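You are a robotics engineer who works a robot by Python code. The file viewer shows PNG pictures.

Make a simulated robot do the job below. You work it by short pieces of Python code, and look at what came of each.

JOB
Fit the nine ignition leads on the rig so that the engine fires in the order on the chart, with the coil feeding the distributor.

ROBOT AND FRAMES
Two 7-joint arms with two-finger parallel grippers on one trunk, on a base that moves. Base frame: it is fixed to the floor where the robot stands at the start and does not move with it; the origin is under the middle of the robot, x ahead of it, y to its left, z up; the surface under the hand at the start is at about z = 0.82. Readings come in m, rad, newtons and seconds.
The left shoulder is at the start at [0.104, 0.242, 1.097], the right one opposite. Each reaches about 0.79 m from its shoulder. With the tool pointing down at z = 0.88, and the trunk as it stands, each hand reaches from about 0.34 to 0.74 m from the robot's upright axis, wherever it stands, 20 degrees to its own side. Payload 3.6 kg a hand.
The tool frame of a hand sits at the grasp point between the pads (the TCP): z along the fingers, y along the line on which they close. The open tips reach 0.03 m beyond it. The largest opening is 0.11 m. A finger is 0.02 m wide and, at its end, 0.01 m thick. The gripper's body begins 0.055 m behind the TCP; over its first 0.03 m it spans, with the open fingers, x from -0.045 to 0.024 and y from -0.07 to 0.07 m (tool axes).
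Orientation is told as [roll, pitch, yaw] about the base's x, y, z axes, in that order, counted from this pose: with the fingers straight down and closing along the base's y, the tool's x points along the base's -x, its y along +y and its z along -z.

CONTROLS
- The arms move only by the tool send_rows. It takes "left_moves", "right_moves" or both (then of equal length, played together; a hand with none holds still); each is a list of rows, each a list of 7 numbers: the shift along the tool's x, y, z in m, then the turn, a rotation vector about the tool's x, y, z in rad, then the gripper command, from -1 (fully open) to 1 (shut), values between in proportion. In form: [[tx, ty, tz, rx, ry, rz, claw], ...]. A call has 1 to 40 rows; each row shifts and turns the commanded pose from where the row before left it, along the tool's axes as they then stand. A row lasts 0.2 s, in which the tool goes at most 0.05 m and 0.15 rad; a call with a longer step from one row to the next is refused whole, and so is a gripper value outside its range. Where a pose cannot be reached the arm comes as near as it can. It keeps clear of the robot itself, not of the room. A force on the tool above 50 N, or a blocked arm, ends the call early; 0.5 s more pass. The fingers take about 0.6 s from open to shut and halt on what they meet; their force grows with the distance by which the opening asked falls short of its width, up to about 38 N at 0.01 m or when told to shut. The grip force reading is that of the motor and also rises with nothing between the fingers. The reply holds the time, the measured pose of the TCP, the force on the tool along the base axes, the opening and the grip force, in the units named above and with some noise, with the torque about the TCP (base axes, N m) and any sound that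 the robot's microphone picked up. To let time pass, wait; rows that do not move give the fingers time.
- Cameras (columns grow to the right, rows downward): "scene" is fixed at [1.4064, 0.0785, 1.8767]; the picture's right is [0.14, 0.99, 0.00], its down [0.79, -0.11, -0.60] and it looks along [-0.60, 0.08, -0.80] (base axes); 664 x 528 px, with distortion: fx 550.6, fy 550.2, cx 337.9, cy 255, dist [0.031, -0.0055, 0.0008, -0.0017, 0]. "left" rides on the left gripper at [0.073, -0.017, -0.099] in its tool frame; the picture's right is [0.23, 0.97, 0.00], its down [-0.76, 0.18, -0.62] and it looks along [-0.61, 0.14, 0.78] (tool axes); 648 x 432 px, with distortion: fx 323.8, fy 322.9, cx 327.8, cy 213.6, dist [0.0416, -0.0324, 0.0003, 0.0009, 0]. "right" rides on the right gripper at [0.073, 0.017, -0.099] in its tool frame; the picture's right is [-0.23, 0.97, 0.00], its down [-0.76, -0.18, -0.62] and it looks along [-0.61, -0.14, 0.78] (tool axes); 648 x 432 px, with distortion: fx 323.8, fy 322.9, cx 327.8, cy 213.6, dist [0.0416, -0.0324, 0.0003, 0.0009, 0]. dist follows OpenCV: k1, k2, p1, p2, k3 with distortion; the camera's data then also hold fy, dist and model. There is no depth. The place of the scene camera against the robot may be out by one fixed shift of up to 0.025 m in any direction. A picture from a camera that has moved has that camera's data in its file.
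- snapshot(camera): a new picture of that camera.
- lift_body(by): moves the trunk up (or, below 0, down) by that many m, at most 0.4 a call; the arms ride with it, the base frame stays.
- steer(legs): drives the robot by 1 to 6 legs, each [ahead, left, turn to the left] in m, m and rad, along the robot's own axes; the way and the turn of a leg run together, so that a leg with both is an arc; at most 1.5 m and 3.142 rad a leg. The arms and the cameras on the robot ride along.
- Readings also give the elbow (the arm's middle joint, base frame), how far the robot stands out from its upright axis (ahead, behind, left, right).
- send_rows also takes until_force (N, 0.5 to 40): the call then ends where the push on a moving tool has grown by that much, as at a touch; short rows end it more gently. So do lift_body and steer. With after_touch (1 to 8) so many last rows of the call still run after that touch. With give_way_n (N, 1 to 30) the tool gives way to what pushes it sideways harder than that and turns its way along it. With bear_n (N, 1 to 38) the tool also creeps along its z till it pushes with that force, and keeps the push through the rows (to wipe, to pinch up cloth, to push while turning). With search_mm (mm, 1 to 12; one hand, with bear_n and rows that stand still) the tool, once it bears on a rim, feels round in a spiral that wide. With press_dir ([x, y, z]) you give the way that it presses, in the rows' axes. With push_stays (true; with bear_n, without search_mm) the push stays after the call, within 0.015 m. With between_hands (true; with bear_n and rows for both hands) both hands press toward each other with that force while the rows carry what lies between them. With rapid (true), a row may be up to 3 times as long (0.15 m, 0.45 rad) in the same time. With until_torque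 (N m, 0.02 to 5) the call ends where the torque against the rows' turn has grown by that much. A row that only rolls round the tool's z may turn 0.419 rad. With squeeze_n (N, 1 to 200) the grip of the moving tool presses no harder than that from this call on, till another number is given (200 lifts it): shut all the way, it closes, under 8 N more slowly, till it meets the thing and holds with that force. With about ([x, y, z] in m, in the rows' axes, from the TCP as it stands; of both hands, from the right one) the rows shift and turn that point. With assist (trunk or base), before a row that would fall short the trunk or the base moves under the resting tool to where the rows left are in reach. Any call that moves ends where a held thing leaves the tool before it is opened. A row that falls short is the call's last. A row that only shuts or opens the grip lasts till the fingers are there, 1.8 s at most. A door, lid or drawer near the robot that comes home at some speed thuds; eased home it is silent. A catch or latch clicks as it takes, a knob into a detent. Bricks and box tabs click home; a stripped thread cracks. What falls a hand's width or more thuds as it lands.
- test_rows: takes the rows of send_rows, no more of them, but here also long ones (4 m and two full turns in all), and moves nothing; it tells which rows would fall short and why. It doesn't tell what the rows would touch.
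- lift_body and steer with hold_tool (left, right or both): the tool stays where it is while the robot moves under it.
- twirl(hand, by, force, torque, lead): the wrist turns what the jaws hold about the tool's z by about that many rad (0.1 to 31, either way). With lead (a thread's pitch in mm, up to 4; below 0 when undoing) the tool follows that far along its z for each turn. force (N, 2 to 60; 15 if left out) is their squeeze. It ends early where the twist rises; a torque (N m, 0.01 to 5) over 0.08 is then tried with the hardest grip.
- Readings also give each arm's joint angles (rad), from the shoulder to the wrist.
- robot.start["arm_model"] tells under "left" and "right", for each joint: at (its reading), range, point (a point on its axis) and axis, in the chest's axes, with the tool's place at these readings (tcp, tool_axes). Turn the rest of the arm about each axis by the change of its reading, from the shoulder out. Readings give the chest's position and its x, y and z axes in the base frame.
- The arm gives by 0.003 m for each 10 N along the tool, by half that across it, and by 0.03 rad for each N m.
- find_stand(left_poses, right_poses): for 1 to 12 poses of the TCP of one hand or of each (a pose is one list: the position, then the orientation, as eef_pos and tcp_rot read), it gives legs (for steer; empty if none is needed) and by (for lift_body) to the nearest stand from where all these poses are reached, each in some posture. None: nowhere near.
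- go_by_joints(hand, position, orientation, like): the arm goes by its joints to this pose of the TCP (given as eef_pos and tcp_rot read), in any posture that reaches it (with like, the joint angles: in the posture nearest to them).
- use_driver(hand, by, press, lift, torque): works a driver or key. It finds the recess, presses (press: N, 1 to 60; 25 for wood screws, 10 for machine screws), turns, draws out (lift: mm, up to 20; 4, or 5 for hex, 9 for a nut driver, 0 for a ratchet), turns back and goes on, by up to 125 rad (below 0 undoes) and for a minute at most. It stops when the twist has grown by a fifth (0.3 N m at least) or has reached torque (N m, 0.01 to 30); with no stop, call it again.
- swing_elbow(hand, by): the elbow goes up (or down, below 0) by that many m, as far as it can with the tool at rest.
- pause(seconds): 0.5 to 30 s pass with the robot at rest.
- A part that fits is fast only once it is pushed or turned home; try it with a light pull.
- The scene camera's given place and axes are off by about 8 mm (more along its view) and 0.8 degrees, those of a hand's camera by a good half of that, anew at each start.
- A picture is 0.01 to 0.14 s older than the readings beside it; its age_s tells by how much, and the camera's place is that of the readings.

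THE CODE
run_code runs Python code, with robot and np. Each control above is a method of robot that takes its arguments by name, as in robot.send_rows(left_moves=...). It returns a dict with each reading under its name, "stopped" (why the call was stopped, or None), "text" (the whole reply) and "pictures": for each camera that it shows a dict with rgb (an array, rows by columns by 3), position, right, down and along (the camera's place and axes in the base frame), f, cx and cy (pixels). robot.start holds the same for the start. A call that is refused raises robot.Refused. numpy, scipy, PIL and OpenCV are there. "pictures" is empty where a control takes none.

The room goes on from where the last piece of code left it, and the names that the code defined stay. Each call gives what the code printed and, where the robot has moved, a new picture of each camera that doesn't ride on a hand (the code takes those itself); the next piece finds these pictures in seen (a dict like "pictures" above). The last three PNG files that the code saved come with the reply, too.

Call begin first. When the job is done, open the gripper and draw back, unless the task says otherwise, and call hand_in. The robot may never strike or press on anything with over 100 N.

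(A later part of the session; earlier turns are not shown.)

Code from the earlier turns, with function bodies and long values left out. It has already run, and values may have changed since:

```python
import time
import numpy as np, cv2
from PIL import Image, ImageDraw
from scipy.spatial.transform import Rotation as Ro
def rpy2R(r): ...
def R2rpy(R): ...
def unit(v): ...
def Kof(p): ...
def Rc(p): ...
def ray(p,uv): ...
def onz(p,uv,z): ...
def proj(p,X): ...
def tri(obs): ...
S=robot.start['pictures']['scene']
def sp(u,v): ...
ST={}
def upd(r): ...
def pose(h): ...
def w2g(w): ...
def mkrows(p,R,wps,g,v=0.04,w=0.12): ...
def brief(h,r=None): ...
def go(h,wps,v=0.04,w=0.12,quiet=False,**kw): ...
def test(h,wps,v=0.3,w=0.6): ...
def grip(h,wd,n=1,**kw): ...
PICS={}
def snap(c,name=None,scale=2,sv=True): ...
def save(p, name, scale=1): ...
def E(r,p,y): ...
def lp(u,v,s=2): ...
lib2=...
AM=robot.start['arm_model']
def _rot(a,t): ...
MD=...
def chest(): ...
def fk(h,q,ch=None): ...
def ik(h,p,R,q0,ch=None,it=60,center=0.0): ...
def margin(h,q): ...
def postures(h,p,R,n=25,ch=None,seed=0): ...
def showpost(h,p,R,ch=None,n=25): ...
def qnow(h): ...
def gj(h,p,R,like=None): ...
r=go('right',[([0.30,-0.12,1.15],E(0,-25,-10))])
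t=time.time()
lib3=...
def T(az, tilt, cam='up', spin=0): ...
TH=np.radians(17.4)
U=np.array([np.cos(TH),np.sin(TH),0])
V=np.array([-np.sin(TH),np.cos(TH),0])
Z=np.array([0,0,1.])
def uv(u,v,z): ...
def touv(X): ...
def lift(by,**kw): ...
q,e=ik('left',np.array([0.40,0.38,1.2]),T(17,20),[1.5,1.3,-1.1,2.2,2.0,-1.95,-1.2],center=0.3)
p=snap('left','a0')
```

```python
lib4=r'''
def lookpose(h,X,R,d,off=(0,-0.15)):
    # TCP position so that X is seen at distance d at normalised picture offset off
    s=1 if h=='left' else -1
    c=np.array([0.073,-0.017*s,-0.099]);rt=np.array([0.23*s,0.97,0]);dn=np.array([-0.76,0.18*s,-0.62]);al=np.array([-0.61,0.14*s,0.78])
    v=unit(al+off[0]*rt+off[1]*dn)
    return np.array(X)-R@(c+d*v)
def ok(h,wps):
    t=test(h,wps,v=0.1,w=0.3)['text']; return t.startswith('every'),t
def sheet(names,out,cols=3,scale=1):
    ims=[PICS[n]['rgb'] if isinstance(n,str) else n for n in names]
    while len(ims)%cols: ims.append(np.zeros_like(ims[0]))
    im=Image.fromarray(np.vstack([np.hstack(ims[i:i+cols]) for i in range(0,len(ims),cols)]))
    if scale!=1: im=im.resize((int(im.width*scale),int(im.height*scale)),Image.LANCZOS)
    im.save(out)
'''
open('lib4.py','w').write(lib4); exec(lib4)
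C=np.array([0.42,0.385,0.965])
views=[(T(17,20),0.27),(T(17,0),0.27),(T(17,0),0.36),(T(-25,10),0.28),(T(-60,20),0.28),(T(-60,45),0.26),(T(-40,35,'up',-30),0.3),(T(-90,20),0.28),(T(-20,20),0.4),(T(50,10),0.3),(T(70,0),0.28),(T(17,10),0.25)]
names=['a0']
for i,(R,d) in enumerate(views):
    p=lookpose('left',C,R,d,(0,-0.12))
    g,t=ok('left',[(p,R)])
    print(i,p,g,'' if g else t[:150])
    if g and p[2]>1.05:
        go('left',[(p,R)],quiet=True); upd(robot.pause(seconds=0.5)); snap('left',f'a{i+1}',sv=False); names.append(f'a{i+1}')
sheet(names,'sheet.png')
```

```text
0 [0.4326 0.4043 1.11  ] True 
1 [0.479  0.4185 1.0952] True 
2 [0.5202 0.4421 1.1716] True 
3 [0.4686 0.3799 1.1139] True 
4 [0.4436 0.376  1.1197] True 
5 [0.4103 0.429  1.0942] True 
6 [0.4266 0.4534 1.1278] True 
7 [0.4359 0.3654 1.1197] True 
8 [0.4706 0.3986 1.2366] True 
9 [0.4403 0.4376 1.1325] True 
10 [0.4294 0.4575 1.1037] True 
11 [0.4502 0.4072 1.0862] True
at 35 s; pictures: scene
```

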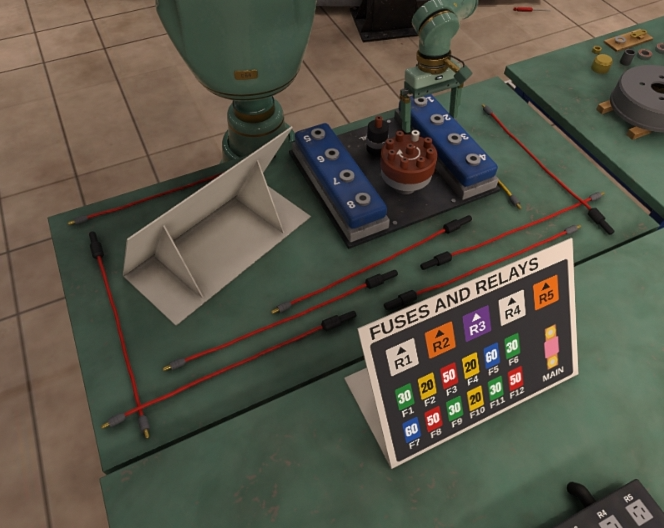

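View /workdir/runs/start0/sheet.png

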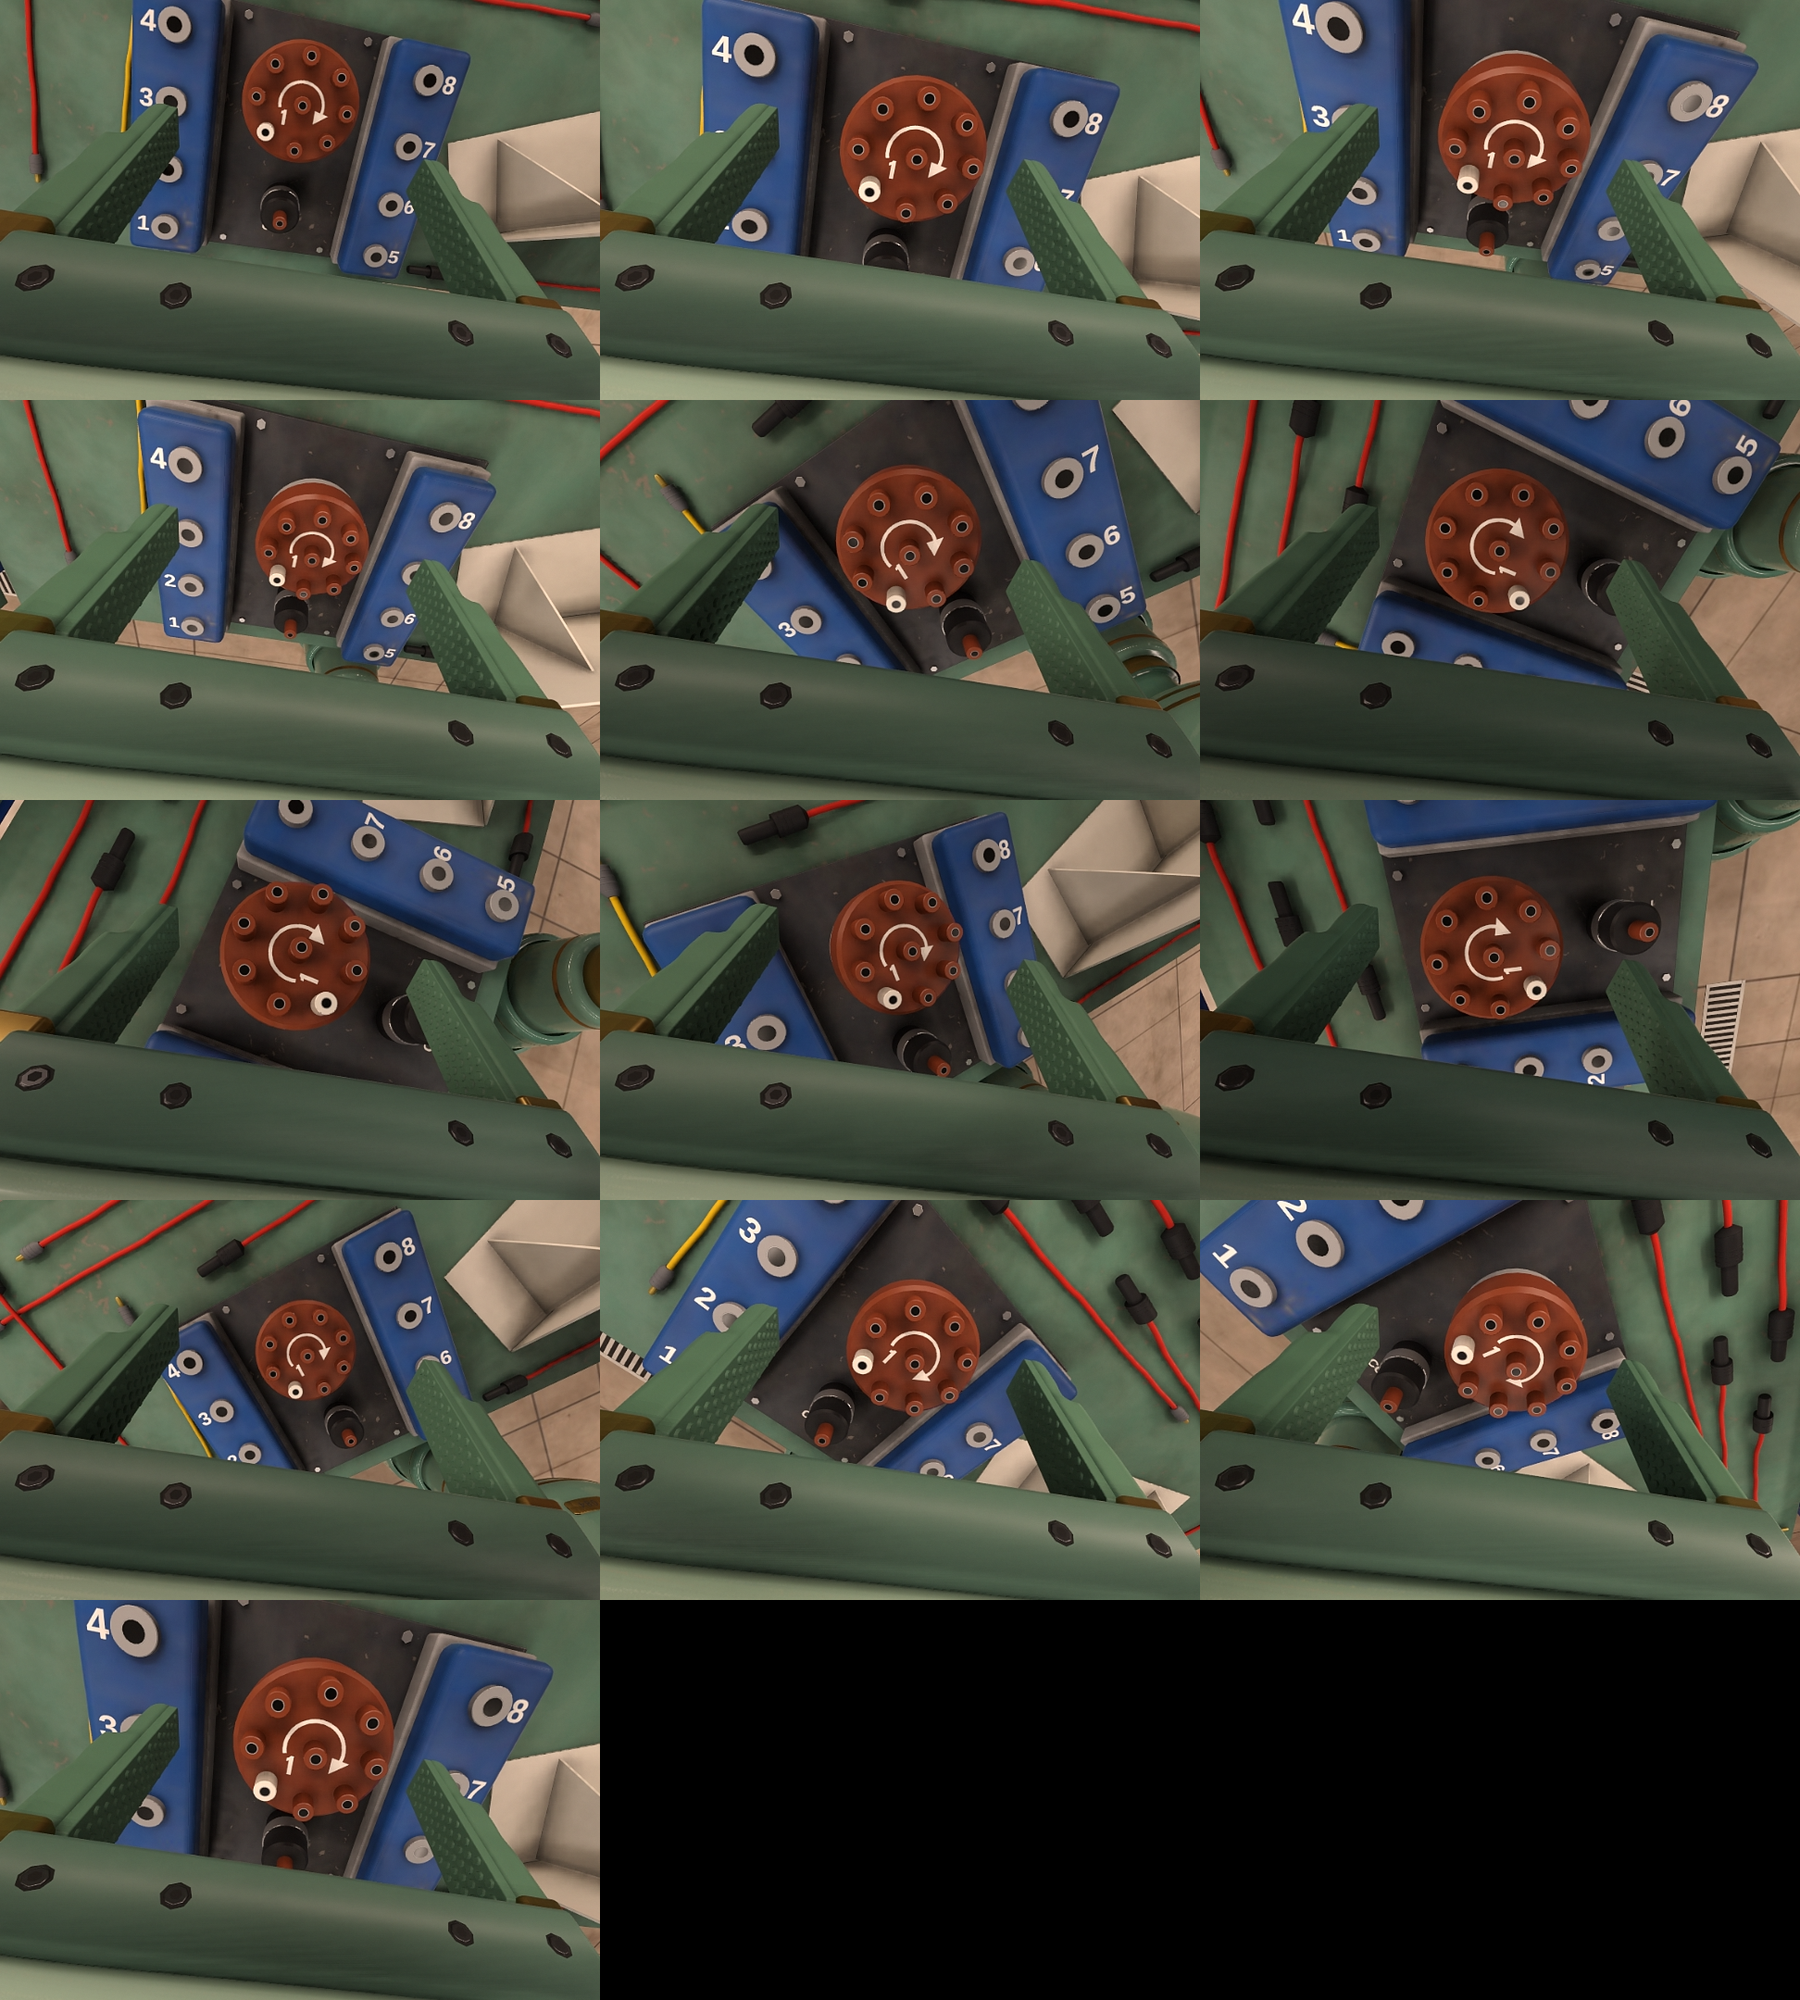

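```python
lib5=r'''
from scipy.optimize import least_squares
from scipy.ndimage import map_coordinates, gaussian_filter
CAL={'left':np.zeros(6),'right':np.zeros(6)}
def cal(p,h,x=None):
    x=CAL[h] if x is None else x
    R=Rc(p); Uu,_,Vv=np.linalg.svd(R); R=Uu@Vv
    q=dict(p); q['position']=np.array(p['position'])+R@x[:3]
    R2=R@Ro.from_rotvec(x[3:]).as_matrix()
    q['right'],q['down'],q['along']=R2.T
    return q
def rect(p,X,half,res,e1=(1,0,0),e2=(0,1,0)):
    g=np.arange(-half,half+1e-9,res); A,B=np.meshgrid(g,g)
    P=np.array(X)+A.reshape(-1,1)*np.array(e1)+B.reshape(-1,1)*np.array(e2)
    w=proj(p,P).reshape(len(g),len(g),2).astype(np.float32)
    return cv2.remap(p['rgb'],w[...,0],w[...,1],cv2.INTER_CUBIC),g
def templ(kind,res):
    if kind=='well': rs=[(0.0072,0.05),(0.0155,0.6),(0.0175,0.2)]
    elif kind=='white': rs=[(0.0037,0.05),(0.0075,0.9)]
    else: rs=[(0.0037,0.05),(0.0048,0.5),(0.0072,0.15)]
    h=rs[-1][0]; n=int(h/res); g=np.arange(-n,n+1)*res; r=np.hypot(*np.meshgrid(g,g))
    t=np.zeros_like(r)
    for a,v in rs[::-1]: t[r<a]=v
    t[r>=h]=rs[-1][1]
    return gaussian_filter(t,0.0005/res).astype(np.float32),(r<h).astype(np.float32),n
def findhole(p,X,kind,search=0.008):
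    res=0.0002 if kind!='well' else 0.0003
    t,m,n=templ(kind,res)
    w=proj(p,X)
    if not(12<w[0]<636 and 12<w[1]<420): return None,0,None
    im,g=rect(p,X,n*res+search,res)
    s=cv2.matchTemplate(im[...,1].astype(np.float32)/255,t,cv2.TM_CCOEFF_NORMED,mask=m)
    s=np.nan_to_num(s,nan=0,posinf=0,neginf=0)
    j,i=np.unravel_index(s.argmax(),s.shape)
    Y=np.array(X)+[g[i+n],g[j+n],0]
    return proj(p,Y),float(s.max()),Y
'''
open('lib5.py','w').write(lib5); exec(lib5)
a0=PICS['a0']
px=dict(t0=(573,286),t1=(554,208),t2=(595,137),t3=(673,120),t4=(738,168),t5=(749,247),t6=(707,311),t7=(636,326),tc=(653,228),coil=(604,483),w1=(356,492),w2=(366,367),w3=(368,218),w4=(376,52),w5=(812,555),w6=(845,443),w7=(883,318),w8=(928,174))
k=1944/1820
print(tri([(a0,lp(*px['tc'])),(PICS['a3'],(315*k,(566-404.4)*k)),(PICS['a6'],(305*k,(958-808.8)*k))]))
print(tri([(a0,lp(*px['coil'])),(PICS['a3'],(293*k,(641-404.4)*k)),(PICS['a8'],((1667-1213.3)*k,(942-808.8)*k))]))
print(tri([(a0,lp(*px['w8'])),(PICS['a3'],(450*k,(524-404.4)*k)),(PICS['a6'],(299*k,(817-808.8)*k))]))
```

```text
(array([0.4307, 0.3781, 0.969 ]), [0.9, 0.5, 1.1])
(array([0.2796, 0.327 , 0.9375]), [1.3, 1.0, 2.3])
(array([0.5374, 0.2447, 0.9105]), [0.8, 0.2, 0.9])
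at 35 s; pictures: none, as the robot has not moved
```

```python
F={n:onz(a0,lp(*w),0.969 if n[0]=='t' else 0.94 if n=='coil' else 0.911) for n,w in px.items()}
def kind(n): return 'well' if n[0]=='w' else 'white' if n=='t0' else 'tower'
def detect(names,h,search,thr=0.72):
    obs=[]
    for nm in names:
        p=cal(PICS[nm],h)
        for n,X in F.items():
            w,s,Y=findhole(p,X,kind(n),search)
            if w is not None and s>(thr+0.12 if n[0]=='w' else thr): obs.append((nm,h,n,w,s))
    return obs
def BA(obs):
    keys=list(F); hs=['left','right']
    pn=sorted(set(o[0] for o in obs))
    grp={nm:[o for o in obs if o[0]==nm] for nm in pn}
    def res(x,full=False):
        cs={'left':x[:6],'right':x[6:12]}; P=x[12:12+3*len(keys)].reshape(-1,3); D=x[12+3*len(keys):].reshape(-1,6); out=[]
        for i,nm in enumerate(pn):
            g=grp[nm];h=g[0][1]
            p=cal(PICS[nm],h,cs[h]+D[i])
            out.append((np.atleast_2d(proj(p,[P[keys.index(o[2])] for o in g]))-np.array([o[3] for o in g])).ravel()/0.3)
        r=np.concatenate(out)
        if full: return r*0.3
        return np.r_[r,(D/np.array([3e-4]*3+[1e-3]*3)).ravel(),x[:12]/np.array(([0.005]*3+[0.01]*3)*2),(P-np.array([F[k] for k in keys])).ravel()/0.05]
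    x0=np.r_[CAL['left'],CAL['right'],np.array([F[k] for k in keys]).ravel(),np.zeros(6*len(pn))]
    s=least_squares(res,x0,loss='soft_l1',x_scale=1e-3)
    x=s.x; CAL['left']=x[:6];CAL['right']=x[6:12]
    for i,k in enumerate(keys): F[k]=x[12+3*i:15+3*i]
    r=res(x,True); D=x[12+3*len(keys):].reshape(-1,6)
    print('n',len(obs),'rms',np.sqrt((r**2).mean()),'med',np.median(np.abs(r)),'max',np.abs(r).max(),'D std',D.std(0)); print(CAL)
obsL=detect(names,'left',0.008); BA(obsL)
obsL=detect(names,'left',0.003); BA(obsL)
for n in F: print(n,F[n],touv(F[n]),sum(o[2]==n for o in obsL))
```

```text
n 124 rms 0.10377256258682607 med 0.06360503927425043 max 0.38139200034743226 D std [0.0002 0.0003 0.0002 0.0006 0.0007 0.0004]
{'left': array([ 0.0021, -0.0002,  0.0091,  0.0017, -0.0088,  0.0015]), 'right': array([-0., -0., -0., -0., -0., -0.])}
n 124 rms 0.0974005873146019 med 0.06849446509329482 max 0.3641999447798412 D std [0.0002 0.0003 0.0002 0.0006 0.0007 0.0005]
{'left': array([ 0.0019, -0.0004,  0.0089,  0.0011, -0.0081,  0.0009]), 'right': array([-0., -0., -0., -0.,  0.,  0.])}
t0 [0.3849 0.4006 0.9695] [0.4871 0.2671 0.9695] 13
t1 [0.4137 0.4256 0.9694] [0.5221 0.2824 0.9694] 13
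t2 [0.4518 0.4228 0.9695] [0.5576 0.2684 0.9695] 13
t3 [0.4769 0.394  0.9694] [0.5728 0.2333 0.9694] 13
t4 [0.4742 0.3559 0.9696] [0.5589 0.1978 0.9696] 13
t5 [0.4453 0.3308 0.9694] [0.5239 0.1825 0.9694] 13
t6 [0.4072 0.3337 0.9697] [0.4884 0.1966 0.9697] 13
t7 [0.3821 0.3624 0.9693] [0.473  0.2315 0.9693] 12
tc [0.4295 0.3782 0.9694] [0.523  0.2324 0.9694] 13
coil [0.2829 0.3294 0.9396] [0.3685 0.2298 0.9396] 8
w1 [0.19   0.4648 0.911 ] [0.3203 0.3868 0.911 ] 0
w2 [0.2724 0.4902 0.911 ] [0.4065 0.3863 0.911 ] 0
w3 [0.3559 0.5211 0.911 ] [0.4954 0.3908 0.911 ] 0
w4 [0.4375 0.548  0.911 ] [0.5814 0.3921 0.911 ] 0
w5 [0.2891 0.1631 0.911 ] [0.3247 0.0692 0.911 ] 0
w6 [0.3723 0.191  0.911 ] [0.4124 0.0709 0.911 ] 0
w7 [0.4548 0.2182 0.911 ] [0.4992 0.0722 0.911 ] 0
w8 [0.538  0.2452 0.911 ] [0.5867 0.0731 0.911 ] 0
at 35 s; pictures: none, as the robot has not moved
```

```python
ims=[]
for n in ['w1','w4','w5','w8','t3','coil']:
    for nm in ['a0','a3','a9']:
        im,g=rect(cal(PICS[nm],'left'),F[n],0.03,0.0003); ims.append(im)
sheet(ims,'s.png',cols=6)
```

```text
at 35 s; pictures: s.png
```

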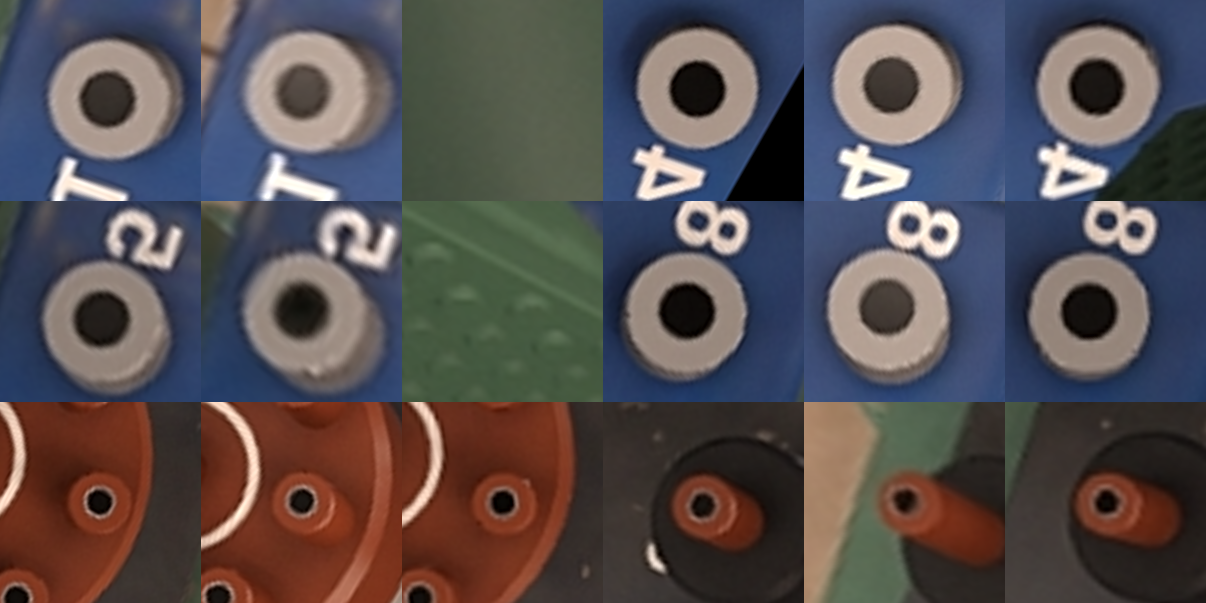

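```python
lib5=lib5.replace("rs=[(0.0072,0.05),(0.0155,0.6),(0.0175,0.2)]","rs=[(0.0083,0.05),(0.0177,0.6),(0.019,0.25)]").replace("rs=[(0.0037,0.05),(0.0075,0.9)]","rs=[(0.004,0.05),(0.008,0.9)]").replace("rs=[(0.0037,0.05),(0.0048,0.5),(0.0072,0.15)]","rs=[(0.004,0.05),(0.0051,0.5),(0.0075,0.15)]")
open('lib5.py','w').write(lib5); _c=dict(CAL); exec(lib5); CAL.update(_c)
obsL=detect(names,'left',0.008,0.7); BA(obsL)
obsL=detect(names,'left',0.003,0.7); BA(obsL)
for n in F: print(n,F[n],touv(F[n]),sum(o[2]==n for o in obsL))
spx=dict(w1=(1009,240),w2=(1048,284),w3=(1090,331),w4=(1136,380),w5=(763,318),w6=(796,367),w7=(833,420),w8=(870,475),tc=(984,352),t0=(996,319),coil=(909,284))
s=least_squares(lambda x:np.r_[(proj(cal(S,None,x),[F[n] for n in spx])-np.array([sp(*w) for w in spx.values()])).ravel()/0.3,x/np.array([.02]*3+[.015]*3)],np.zeros(6))
CAL['scene']=s.x; print(s.x,np.abs(s.fun).max()*.3)
Sc=cal(S,'scene')
leads=dict(A=[(1130,521),(1068,550),(695,732),(653,748)],B=[(952,655),(880,682),(443,866),(393,884)],C=[(853,753),(774,781),(300,998),(246,1023)],D=[(1011,640),(1083,612),(1418,477),(1450,464)],E=[(924,736),(999,705),(1355,556),(1393,544)],F=[(1469,559),(1416,502),(1178,272),(1158,252)],G=[(221,559),(237,616),(340,997),(352,1050)])
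for n,l in leads.items():
    P=np.array([touv(onz(Sc,sp(*w),0.83)) for w in l]); print(n,P[:,:2].round(3).tolist(),np.linalg.norm(np.diff(P,axis=0),axis=1))
for n,a in dict(c1=(116,523),c2=(250,1130),c3=(1200,185),c4=(1590,540),ch1=(297,662),ch2=(423,779),ch3=(745,519),Hg=(165,536),Y=(1247,497)).items():
    print(n,touv(onz(Sc,sp(*a),0.82)))
print('chart top',touv(tri([(Sc,sp(701,303)),(cal(PICS['a0'],'left'),lp(1090,521))])[0]))
```

```text
n 171 rms 0.09314084580299709 med 0.06398782226972344 max 0.3469769486721362 D std [0.0002 0.0003 0.0003 0.0004 0.0009 0.0011]
{'left': array([ 0.0019, -0.0009,  0.009 , -0.0003, -0.0079,  0.0005]), 'right': array([ 0.,  0., -0., -0., -0.,  0.])}
n 171 rms 0.09780047559950593 med 0.06157035657867027 max 0.3743410318796805 D std [0.0002 0.0003 0.0003 0.0004 0.0009 0.001 ]
{'left': array([ 0.0019, -0.0007,  0.0085, -0.0002, -0.008 ,  0.0006]), 'right': array([-0., -0.,  0.,  0., -0., -0.])}
t0 [0.3849 0.4006 0.9696] [0.4871 0.2671 0.9696] 13
t1 [0.4137 0.4256 0.9696] [0.5221 0.2824 0.9696] 13
t2 [0.4519 0.4229 0.9695] [0.5577 0.2684 0.9695] 13
t3 [0.4769 0.3941 0.9697] [0.573  0.2334 0.9697] 13
t4 [0.4742 0.3559 0.9697] [0.559  0.1978 0.9697] 13
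t5 [0.4454 0.3309 0.9697] [0.524  0.1825 0.9697] 13
t6 [0.4073 0.3336 0.9698] [0.4884 0.1966 0.9698] 13
t7 [0.3822 0.3624 0.9696] [0.4731 0.2315 0.9696] 11
tc [0.4296 0.3783 0.9697] [0.523  0.2325 0.9697] 13
coil [0.2829 0.3294 0.9399] [0.3685 0.2297 0.9399] 9
w1 [0.1941 0.463  0.9147] [0.3237 0.3837 0.9147] 4
w2 [0.2744 0.4896 0.9145] [0.4082 0.3851 0.9145] 5
w3 [0.3544 0.5166 0.9134] [0.4926 0.387  0.9134] 4
w4 [0.4353 0.5433 0.9143] [0.5778 0.3883 0.9143] 7
w5 [0.2919 0.1693 0.9147] [0.3292 0.0742 0.9147] 6
w6 [0.3721 0.1959 0.9141] [0.4137 0.0756 0.9141] 7
w7 [0.4526 0.2232 0.9146] [0.4987 0.0776 0.9146] 7
w8 [0.5332 0.2496 0.9143] [0.5834 0.0787 0.9143] 7
[-0.0032 -0.0047  0.0053 -0.0095 -0.0043 -0.012 ] 0.7154322385538309
A [[0.684, 0.333], [0.691, 0.254], [0.735, -0.173], [0.734, -0.214]] [0.0792 0.429  0.0411]
B [[0.757, 0.084], [0.756, 0.007], [0.769, -0.418], [0.768, -0.461]] [0.077  0.4256 0.0427]
C [[0.815, -0.05], [0.812, -0.127], [0.834, -0.552], [0.836, -0.594]] [0.0773 0.4254 0.0425]
D [[0.765, 0.145], [0.765, 0.226], [0.759, 0.645], [0.759, 0.688]] [0.0815 0.4186 0.0434]
E [[0.826, 0.018], [0.826, 0.097], [0.819, 0.515], [0.822, 0.56]] [0.0797 0.4179 0.0454]
F [[0.87, 0.617], [0.787, 0.62], [0.371, 0.604], [0.329, 0.603]] [0.0832 0.416  0.0421]
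G [[0.346, -0.529], [0.425, -0.528], [0.847, -0.523], [0.893, -0.524]] [0.079  0.4213 0.0464]
c1 [ 0.2437 -0.6195  0.82  ]
c2 [ 0.9164 -0.6089  0.82  ]
c3 [0.2269 0.7381 0.82  ]
c4 [0.8969 0.7559 0.82  ]
ch1 [ 0.496  -0.4882  0.82  ]
ch2 [ 0.6721 -0.4124  0.82  ]
ch3 [ 0.5076 -0.0266  0.82  ]
Hg [ 0.2823 -0.577   0.82  ]
Y [0.7012 0.471  0.82  ]
chart top [ 0.4184 -0.0185  1.0265]
at 35 s; pictures: none, as the robot has not moved
```

```python
import pickle
def dump(): pickle.dump(dict(F=F,CAL=CAL),open('state.pkl','wb'))
dump()
go('left',[([0.42,0.40,1.22],T(17,15))])
R=T(-30,0)
p=np.array([0.33,-0.25,1.2])
print(ok('right',[(p,R)]))
o=showpost('right',p,R)
```

```text
left t 36.3 pos [0.4201 0.3996 1.2186] rpy [   0.3   15.1 -162.9] F [0.6, 0.4, -0.1] w 0.1101 gf 0.1 stop: None
(False, 'right hand would fall short: row 4, 5, 6, 7, 8, 9, 10 (row 4: joint 7 at its end (1 is at the shoulder); short by 0.009 m and 0.14 rad; another posture of the arm reaches the last pose; with assist the robot looks for a place from which the rows are in reach)')
[-0.4   2.23  0.71  2.28 -1.49  1.54  1.09] m 0.23 elbow [ 0.16 -0.48  1.45]
[ 2.1   1.1  -1.67  2.28 -1.9   2.05  1.03] m 0.23 elbow [ 0.2  -0.51  1.35]
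[-0.44  2.2   0.76  2.28  2.55 -1.59 -1.11] m 0.23 elbow [ 0.16 -0.48  1.44]
[ 2.15  1.09 -1.73  2.28  2.61 -2.02 -0.76] m 0.23 elbow [ 0.2  -0.51  1.36]
at 36 s; pictures: scene
```

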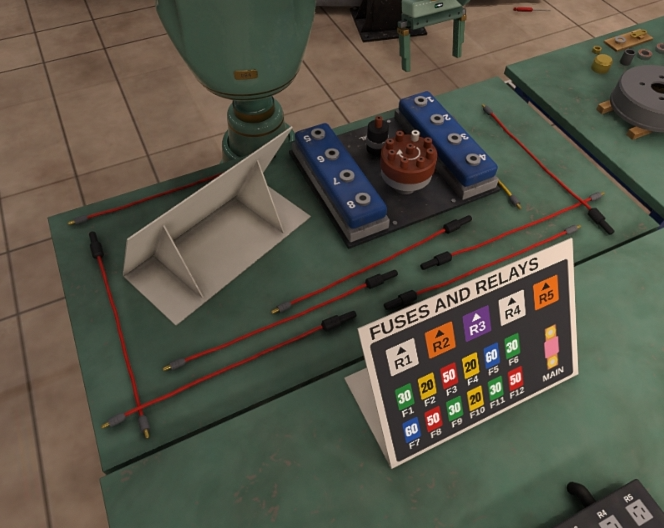

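```python
gj('right',p,R,like=[2.1,1.1,-1.67,2.28,-1.9,2.05,1.03])
snap('right','b0',sv=False)
p2=np.array([0.08,-0.62,1.05]);R2=T(-60,-5)
g,t=ok('right',[([0.25,-0.5,1.2],T(-60,0)),(p2,R2)]);print(g,t)
if g:
    go('right',[([0.25,-0.5,1.2],T(-60,0)),(p2,R2)]); snap('right','b1',sv=False)
    sheet(['b0','b1'],'s.png',cols=2)
```

```text
right t 39.7 pos [ 0.3304 -0.2508  1.199 ] rpy [ -0.1   0.1 150.1] F [0.6, 0.5, -0.2] w 0.1098 gf 0.0 stop: None
True every row is in reach
right t 43.0 pos [ 0.0775 -0.6176  1.0515] rpy [ -0.1  -5.1 120. ] F [-0.9, -0.2, 1.1] w 0.1098 gf 0.1 stop: None
at 43 s; pictures: scene, s.png
```

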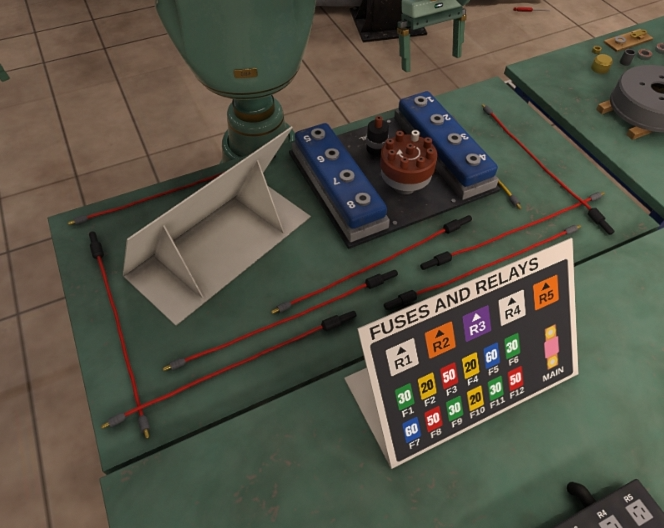

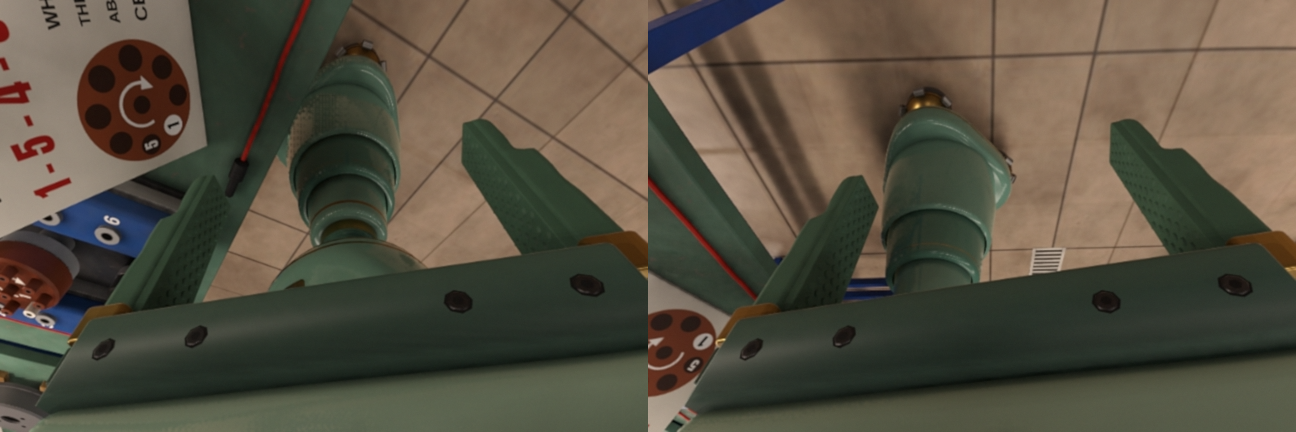

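```python
lib6=r'''
def base():
    x,y,h=ST['robot x, y, heading']; return np.array([x,y,0.]),h
def drive(u,v,hd=0,**kw):
    b,h=base(); d=uv(u,v,0)-b; dh=(TH+np.radians(hd)-h+np.pi)%(2*np.pi)-np.pi
    legs=[]
    if abs(dh)>0.02: legs.append([0,0,float(dh)]); h+=dh
    if np.linalg.norm(d)>0.005: legs.append([float(d[0]*np.cos(h)+d[1]*np.sin(h)),float(-d[0]*np.sin(h)+d[1]*np.cos(h)),0])
    if not legs: return
    r=upd(robot.steer(legs=legs,**kw)); b,h=base(); print('base uv',touv(b)[:2],round(np.degrees(h-TH),1),r['stopped']); return r
def TT(az,tilt,cam='up',spin=0): return T(az+np.degrees(TH),tilt,cam,spin)
def tp(h):
    p,R=pose(h); return touv(p)
'''
open('lib6.py','w').write(lib6); exec(lib6)
go('right',[([0.25,-0.5,1.22],T(-40,0)),([0.38,-0.22,1.24],T(0,15))])
drive(-0.03,0.22,0)
print(tp('left'),tp('right'),qnow('left'),qnow('right'))
go('left',[(uv(0.36,0.62,1.22),TT(0,10))])
C=F['tc']
views=[(TT(0,20),0.29),(TT(0,0),0.29),(TT(0,0),0.38),(TT(40,10),0.29),(TT(75,20),0.29),(TT(75,45),0.28),(TT(55,35,'up',30),0.31),(TT(105,20),0.29),(TT(35,20),0.4),(TT(-30,10),0.31),(TT(-55,0),0.29),(TT(0,10),0.26)]
namesR=[]
for i,(R,d) in enumerate(views):
    p=lookpose('right',C,R,d,(0,-0.12))
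    g,t=ok('right',[(p,R)])
    print(i,touv(p),g,'' if g else t[:150])
    if g and p[2]>1.07:
        go('right',[(p,R)],quiet=True); upd(robot.pause(seconds=0.5)); snap('right',f'c{i+1}',sv=False); namesR.append(f'c{i+1}')
sheet(namesR,'s.png',cols=4,scale=0.5)
```

```text
right t 46.6 pos [ 0.382  -0.2202  1.2358] rpy [  0.2  14.7 179.9] F [-0.1, 0.0, -0.6] w 0.1098 gf 0.0 stop: None
base uv [-0.0319  0.2273] 0.1 None
[0.3876 0.6227 1.2185] [0.3517 0.0042 1.2371] [ 1.318  1.26  -0.785  1.998  2.372 -2.424 -1.283] [ 1.695  0.927 -1.127  2.225 -2.396  2.384  0.386]
left t 51.2 pos [0.1594 0.701  1.221 ] rpy [   0.    10.  -162.6] F [0.9, -0.2, 0.4] w 0.1101 gf 0.1 stop: None
0 [0.5446 0.2154 1.1342] True 
1 [0.5995 0.2154 1.1169] False right hand would fall short: row 2 (row 2: the arm is stretched; short by 0.013 m and 0.07 rad; no clear posture reaches the last pose from here; it d
2 [0.6459 0.2048 1.1933] False right hand would fall short: row 2 (row 2: the arm is stretched; short by 0.052 m and 0.157 rad; no clear posture reaches the last pose from here; it 
3 [0.5722 0.2514 1.1279] True 
4 [0.5451 0.2488 1.1342] True 
5 [0.5261 0.1824 1.1182] True 
6 [0.5491 0.1647 1.1417] True 
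7 [0.534  0.2577 1.1342] True 
8 [0.5754 0.2325 1.2413] True 
9 [0.5626 0.1871 1.1464] True 
10 [0.5529 0.16   1.1169] True 
11 [0.562  0.2189 1.1002] True
at 79 s; pictures: scene, s.png
```

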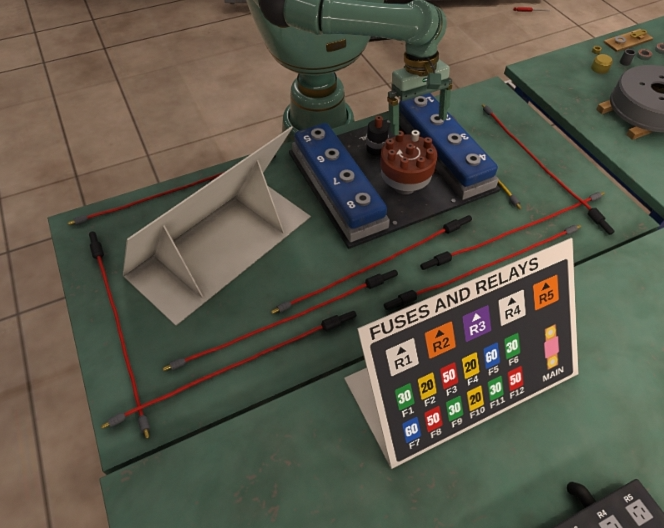

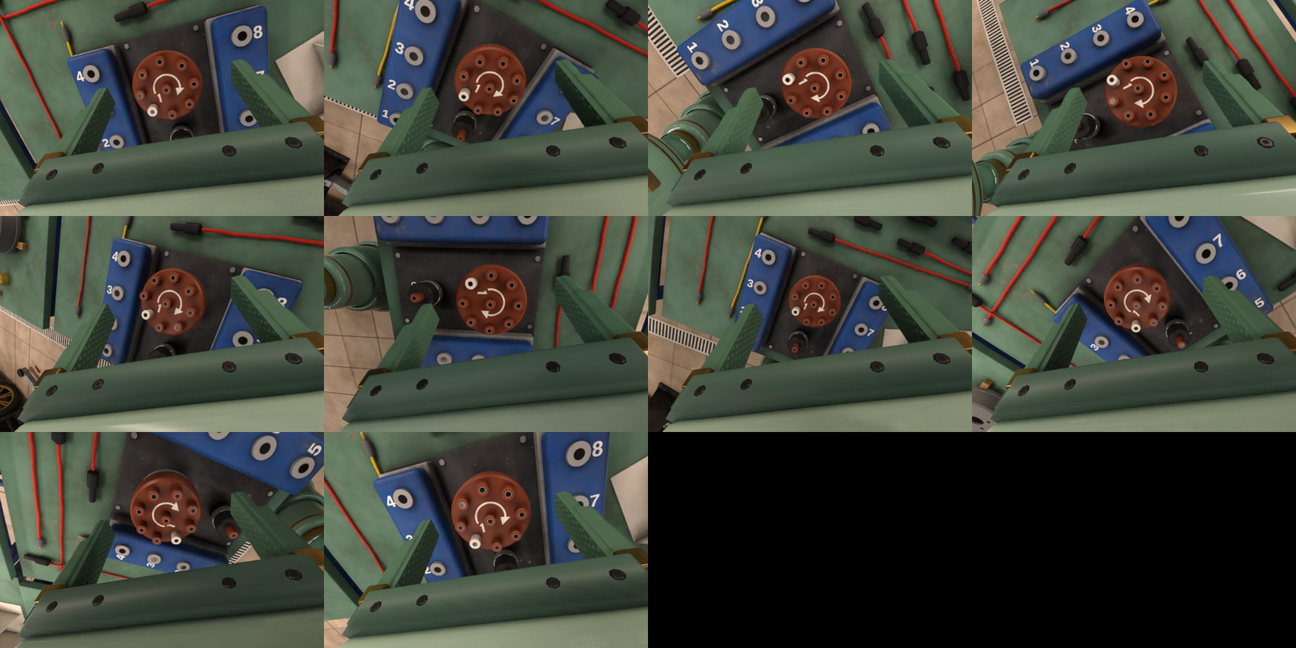

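```python
Fold={k:v.copy() for k,v in F.items()}
obsR=detect(namesR,'right',0.012,0.7); print(len(obsR)); BA(obsL+obsR)
obsR=detect(namesR,'right',0.003,0.7); BA(obsL+obsR)
for n in F: print(n,touv(F[n]),(F[n]-Fold[n])*1000,sum(o[2]==n for o in obsL+obsR))
dump()
go('right',[(uv(0.40,0.05,1.25),TT(10,15))])
```

```text
119
n 290 rms 0.10271986130424116 med 0.06400847448007596 max 0.4963390004656105 D std [0.0003 0.0004 0.0004 0.0008 0.0008 0.0008]
{'left': array([ 0.0015, -0.0006,  0.008 , -0.0002, -0.0075,  0.0005]), 'right': array([-0.0035,  0.0002, -0.0015,  0.0043,  0.0023, -0.0047]), 'scene': array([-0.0032, -0.0047,  0.0053, -0.0095, -0.0043, -0.012 ])}
n 290 rms 0.10328099817623802 med 0.06473248320564551 max 0.46550009623396704 D std [0.0003 0.0004 0.0004 0.0008 0.0008 0.0008]
{'left': array([ 0.0015, -0.0006,  0.0079, -0.0001, -0.0075,  0.0005]), 'right': array([-0.0036,  0.0003, -0.0016,  0.0045,  0.0027, -0.0047]), 'scene': array([-0.0032, -0.0047,  0.0053, -0.0095, -0.0043, -0.012 ])}
t0 [0.4873 0.2675 0.97  ] [0.0647 0.3607 0.3878] 23
t1 [0.5223 0.2828 0.97  ] [0.085  0.4093 0.41  ] 23
t2 [0.5579 0.2688 0.97  ] [0.0888 0.4069 0.4951] 22
t3 [0.5732 0.2337 0.9701] [0.0888 0.3773 0.414 ] 23
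t4 [0.5592 0.1981 0.9702] [0.1158 0.394  0.4515] 23
t5 [0.5242 0.1829 0.9702] [0.1032 0.3774 0.5073] 23
t6 [0.4886 0.1969 0.9702] [0.1138 0.3409 0.4211] 22
t7 [0.4733 0.2319 0.9701] [0.1056 0.3767 0.4625] 20
tc [0.5232 0.2328 0.9701] [0.0736 0.3694 0.4096] 23
coil [0.3684 0.2299 0.9401] [-0.1095  0.2104  0.2093] 12
w1 [0.3235 0.384  0.9147] [-0.2461  0.2337 -0.0207] 6
w2 [0.4084 0.3855 0.9149] [0.0731 0.3874 0.402 ] 10
w3 [0.4931 0.3871 0.9145] [0.4121 0.299  1.1314] 10
w4 [0.5779 0.3887 0.9146] [-0.0236  0.4346  0.2859] 14
w5 [0.3289 0.0741 0.9147] [-0.2477 -0.2278 -0.056 ] 7
w6 [0.4137 0.0756 0.9142] [-0.0047  0.015   0.1542] 8
w7 [0.4988 0.0777 0.9148] [0.1581 0.1055 0.1883] 11
w8 [0.5837 0.0792 0.915 ] [0.1164 0.5245 0.6826] 10
right t 81.0 pos [0.3666 0.1682 1.2518] rpy [   0.    14.9 -152.5] F [0.1, 1.2, 0.0] w 0.1098 gf 0.0 stop: None
at 81 s; pictures: scene
```

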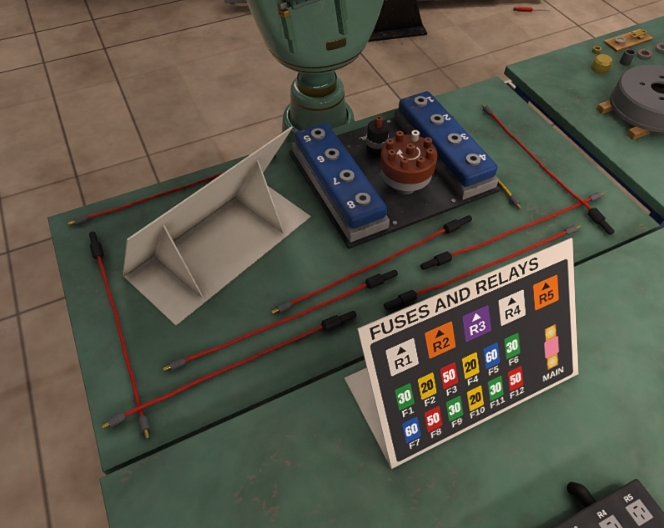

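```python
lib7=r'''
def csnap(h,name=None):
    p=snap(h,name,sv=False); q=cal(p,h); q['h']=h
    if name: PICS[name]=q
    return q
def ortho(p,u0,u1,v0,v1,z,res=0.0005,grid=0.05):
    # up = +u, left = +v
    us=np.arange(u1,u0,-res); vs=np.arange(v1,v0,-res)
    B,A=np.meshgrid(vs,us); P=A.reshape(-1,1)*U+B.reshape(-1,1)*V+z*Z
    w=projf(p,P).reshape(len(us),len(vs),2).astype(np.float32)
    im=cv2.remap(p['rgb'],w[...,0],w[...,1],cv2.INTER_CUBIC)
    if grid:
        for u in np.arange(np.ceil(u0/grid)*grid,u1,grid):
            y=int(round((u1-u)/res)); cv2.putText(im,'%.2f'%u,(2,y+4),0,0.4,(255,255,0),1)
            for v in np.arange(np.ceil(v0/grid)*grid,v1,grid):
                cv2.drawMarker(im,(int(round((v1-v)/res)),y),(255,255,255),0,5,1)
        for v in np.arange(np.ceil(v0/grid)*grid,v1,grid):
            cv2.putText(im,'%.2f'%v,(int(round((v1-v)/res))-14,12),0,0.4,(255,255,0),1)
    return im
def projf(p,X):
    c=(np.atleast_2d(X)-p['position'])@Rc(p); zz=np.maximum(c[:,2],1e-4)
    x=c[:,0]/zz;y=c[:,1]/zz;r2=x*x+y*y;bad=r2>2.2;r2=np.minimum(r2,2.2);k1,k2,p1,p2,k3=p['dist']
    f=1+k1*r2+k2*r2*r2+k3*r2**3
    xd=x*f+2*p1*x*y+p2*(r2+2*x*x);yd=y*f+p1*(r2+2*y*y)+2*p2*x*y
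    w=np.stack([p['f']*xd+p['cx'],p['fy']*yd+p['cy']],-1); w[bad]=-1000
    return w
def show(im,name='s.png'): Image.fromarray(im).save(name)
def hcat(ims):
    H=max(i.shape[0] for i in ims); return np.hstack([np.pad(i,((0,H-i.shape[0]),(0,4),(0,0))) for i in ims])
'''
open('lib7.py','w').write(lib7); exec(lib7)
R=TT(0,30)
ims=[]
for X,nm in [(uv(0.42,0.54,0.83),'d0'),(uv(0.66,0.54,0.83),'d1')]:
    p=lookpose('left',X,R,0.33,(0,-0.25)); g,t=ok('left',[(p,R)]); print(touv(p),g,t[:200])
    if g:
        go('left',[(p,R)]); q=csnap('left',nm); x=touv(X)
        ims.append(ortho(q,x[0]-0.15,x[0]+0.15,0.40,0.70,0.827))
show(hcat(ims))
```

```text
[0.373  0.5535 1.0347] True every row is in reach
left t 82.5 pos [0.1897 0.6396 1.0332] rpy [  -0.2   30.2 -162.5] F [-0.3, -0.3, -0.2] w 0.1101 gf 0.1 stop: None
[0.613  0.5535 1.0347] True every row is in reach
left t 84.4 pos [0.4194 0.7095 1.0374] rpy [   0.3   29.9 -162.4] F [-1.0, 0.4, -0.4] w 0.1101 gf 0.1 stop: None
at 84 s; pictures: scene, s.png
```

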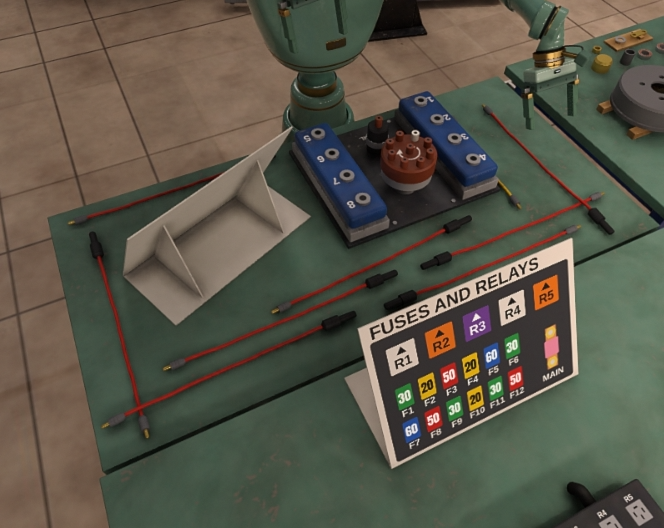

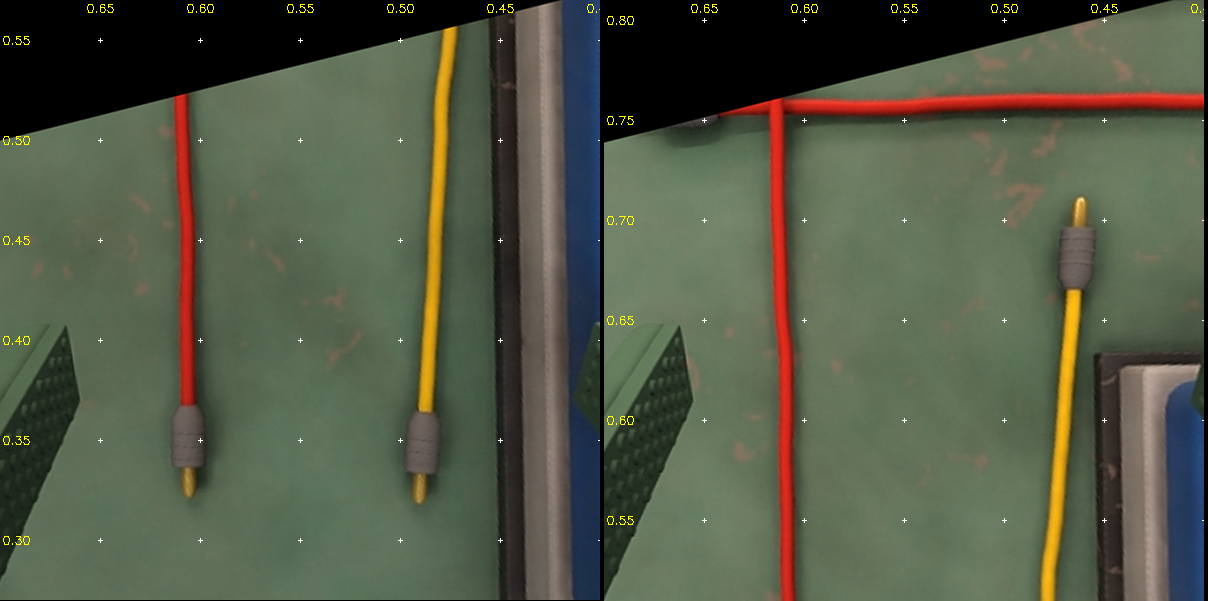

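```python
go('left',[(uv(0.42,0.42,1.22),TT(0,0))]); grip('left',0.017,3)
pL,RL=pose('left')
X=pL-RL[:,2]*0.07
R=TT(80,50,'down')
p=lookpose('right',X,R,0.40,(0,-0.2)); print(touv(p))
o=showpost('right',p,R); print(qnow('right'))
```

```text
left t 86.5 pos [0.2758 0.528  1.2174] rpy [  -0.4    0.5 -162.7] F [0.4, -0.1, 0.6] w 0.1101 gf 0.1 stop: None
left t 88.2 pos [0.2763 0.5293 1.2171] rpy [  -0.1    0.1 -162.8] F [0.7, 0.3, 0.3] w 0.0171 gf 0.0 stop: None
[0.3524 0.1657 1.3698]
[ 1.57  0.58 -0.7   1.99 -1.87  1.78  2.67] m 0.33 elbow [ 0.33 -0.08  1.28]
[ 1.94  0.79 -1.2   1.99 -1.43  1.33  2.71] m 0.29 elbow [ 0.3  -0.14  1.36]
[-0.81  2.31  1.45  1.99  2.65 -1.04  0.01] m 0.22 elbow [ 0.26 -0.16  1.43]
[-0.36  2.45  0.89  1.99 -0.44  0.82  2.2 ] m 0.11 elbow [ 0.2  -0.15  1.5 ]
[ 1.939  0.777 -1.403  2.    -2.161  2.087  0.358]
at 88 s; pictures: scene
```

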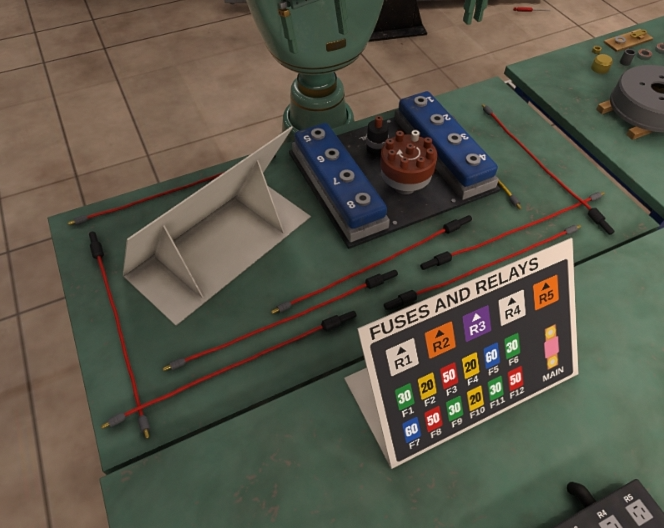

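```python
gj('right',p,R,like=o[1])
q=csnap('right','h0')
def toolview(q,pL,RL,e1,e2,c=(0,0,-0.07),half=0.14,res=0.0005):
    im,g=rect(q,pL+RL@np.array(c),half,res,RL@np.array(e1,float),RL@np.array(e2,float))
    for a in np.arange(-0.2,0.21,0.02):
        for b in np.arange(-0.2,0.21,0.02):
            x=int(round((a-np.dot(c,e1)+half)/res));y=int(round((b-np.dot(c,e2)+half)/res))
            cv2.drawMarker(im,(x,y),(255,0,0) if abs(a)<1e-6 or abs(b)<1e-6 else (255,255,255),0,5,1)
    return im
pL,RL=pose('left')
i1=toolview(q,pL,RL,(1,0,0),(0,0,1))
go('left',[(None,TT(-80,0))]); q=csnap('right','h1'); pL,RL=pose('left')
i2=toolview(q,pL,RL,(0,1,0),(0,0,1))
show(hcat([i1,i2]))
```

```text
right t 91.0 pos [0.2863 0.2635 1.371 ] rpy [ -0.5 -50.   97.6] F [0.7, -0.4, -0.3] w 0.1098 gf 0.0 stop: None
left t 93.9 pos [0.2767 0.5286 1.2187] rpy [  0.1  -0.2 117.2] F [-0.6, 0.3, 0.3] w 0.0171 gf 0.0 stop: None
at 94 s; pictures: scene, s.png
```

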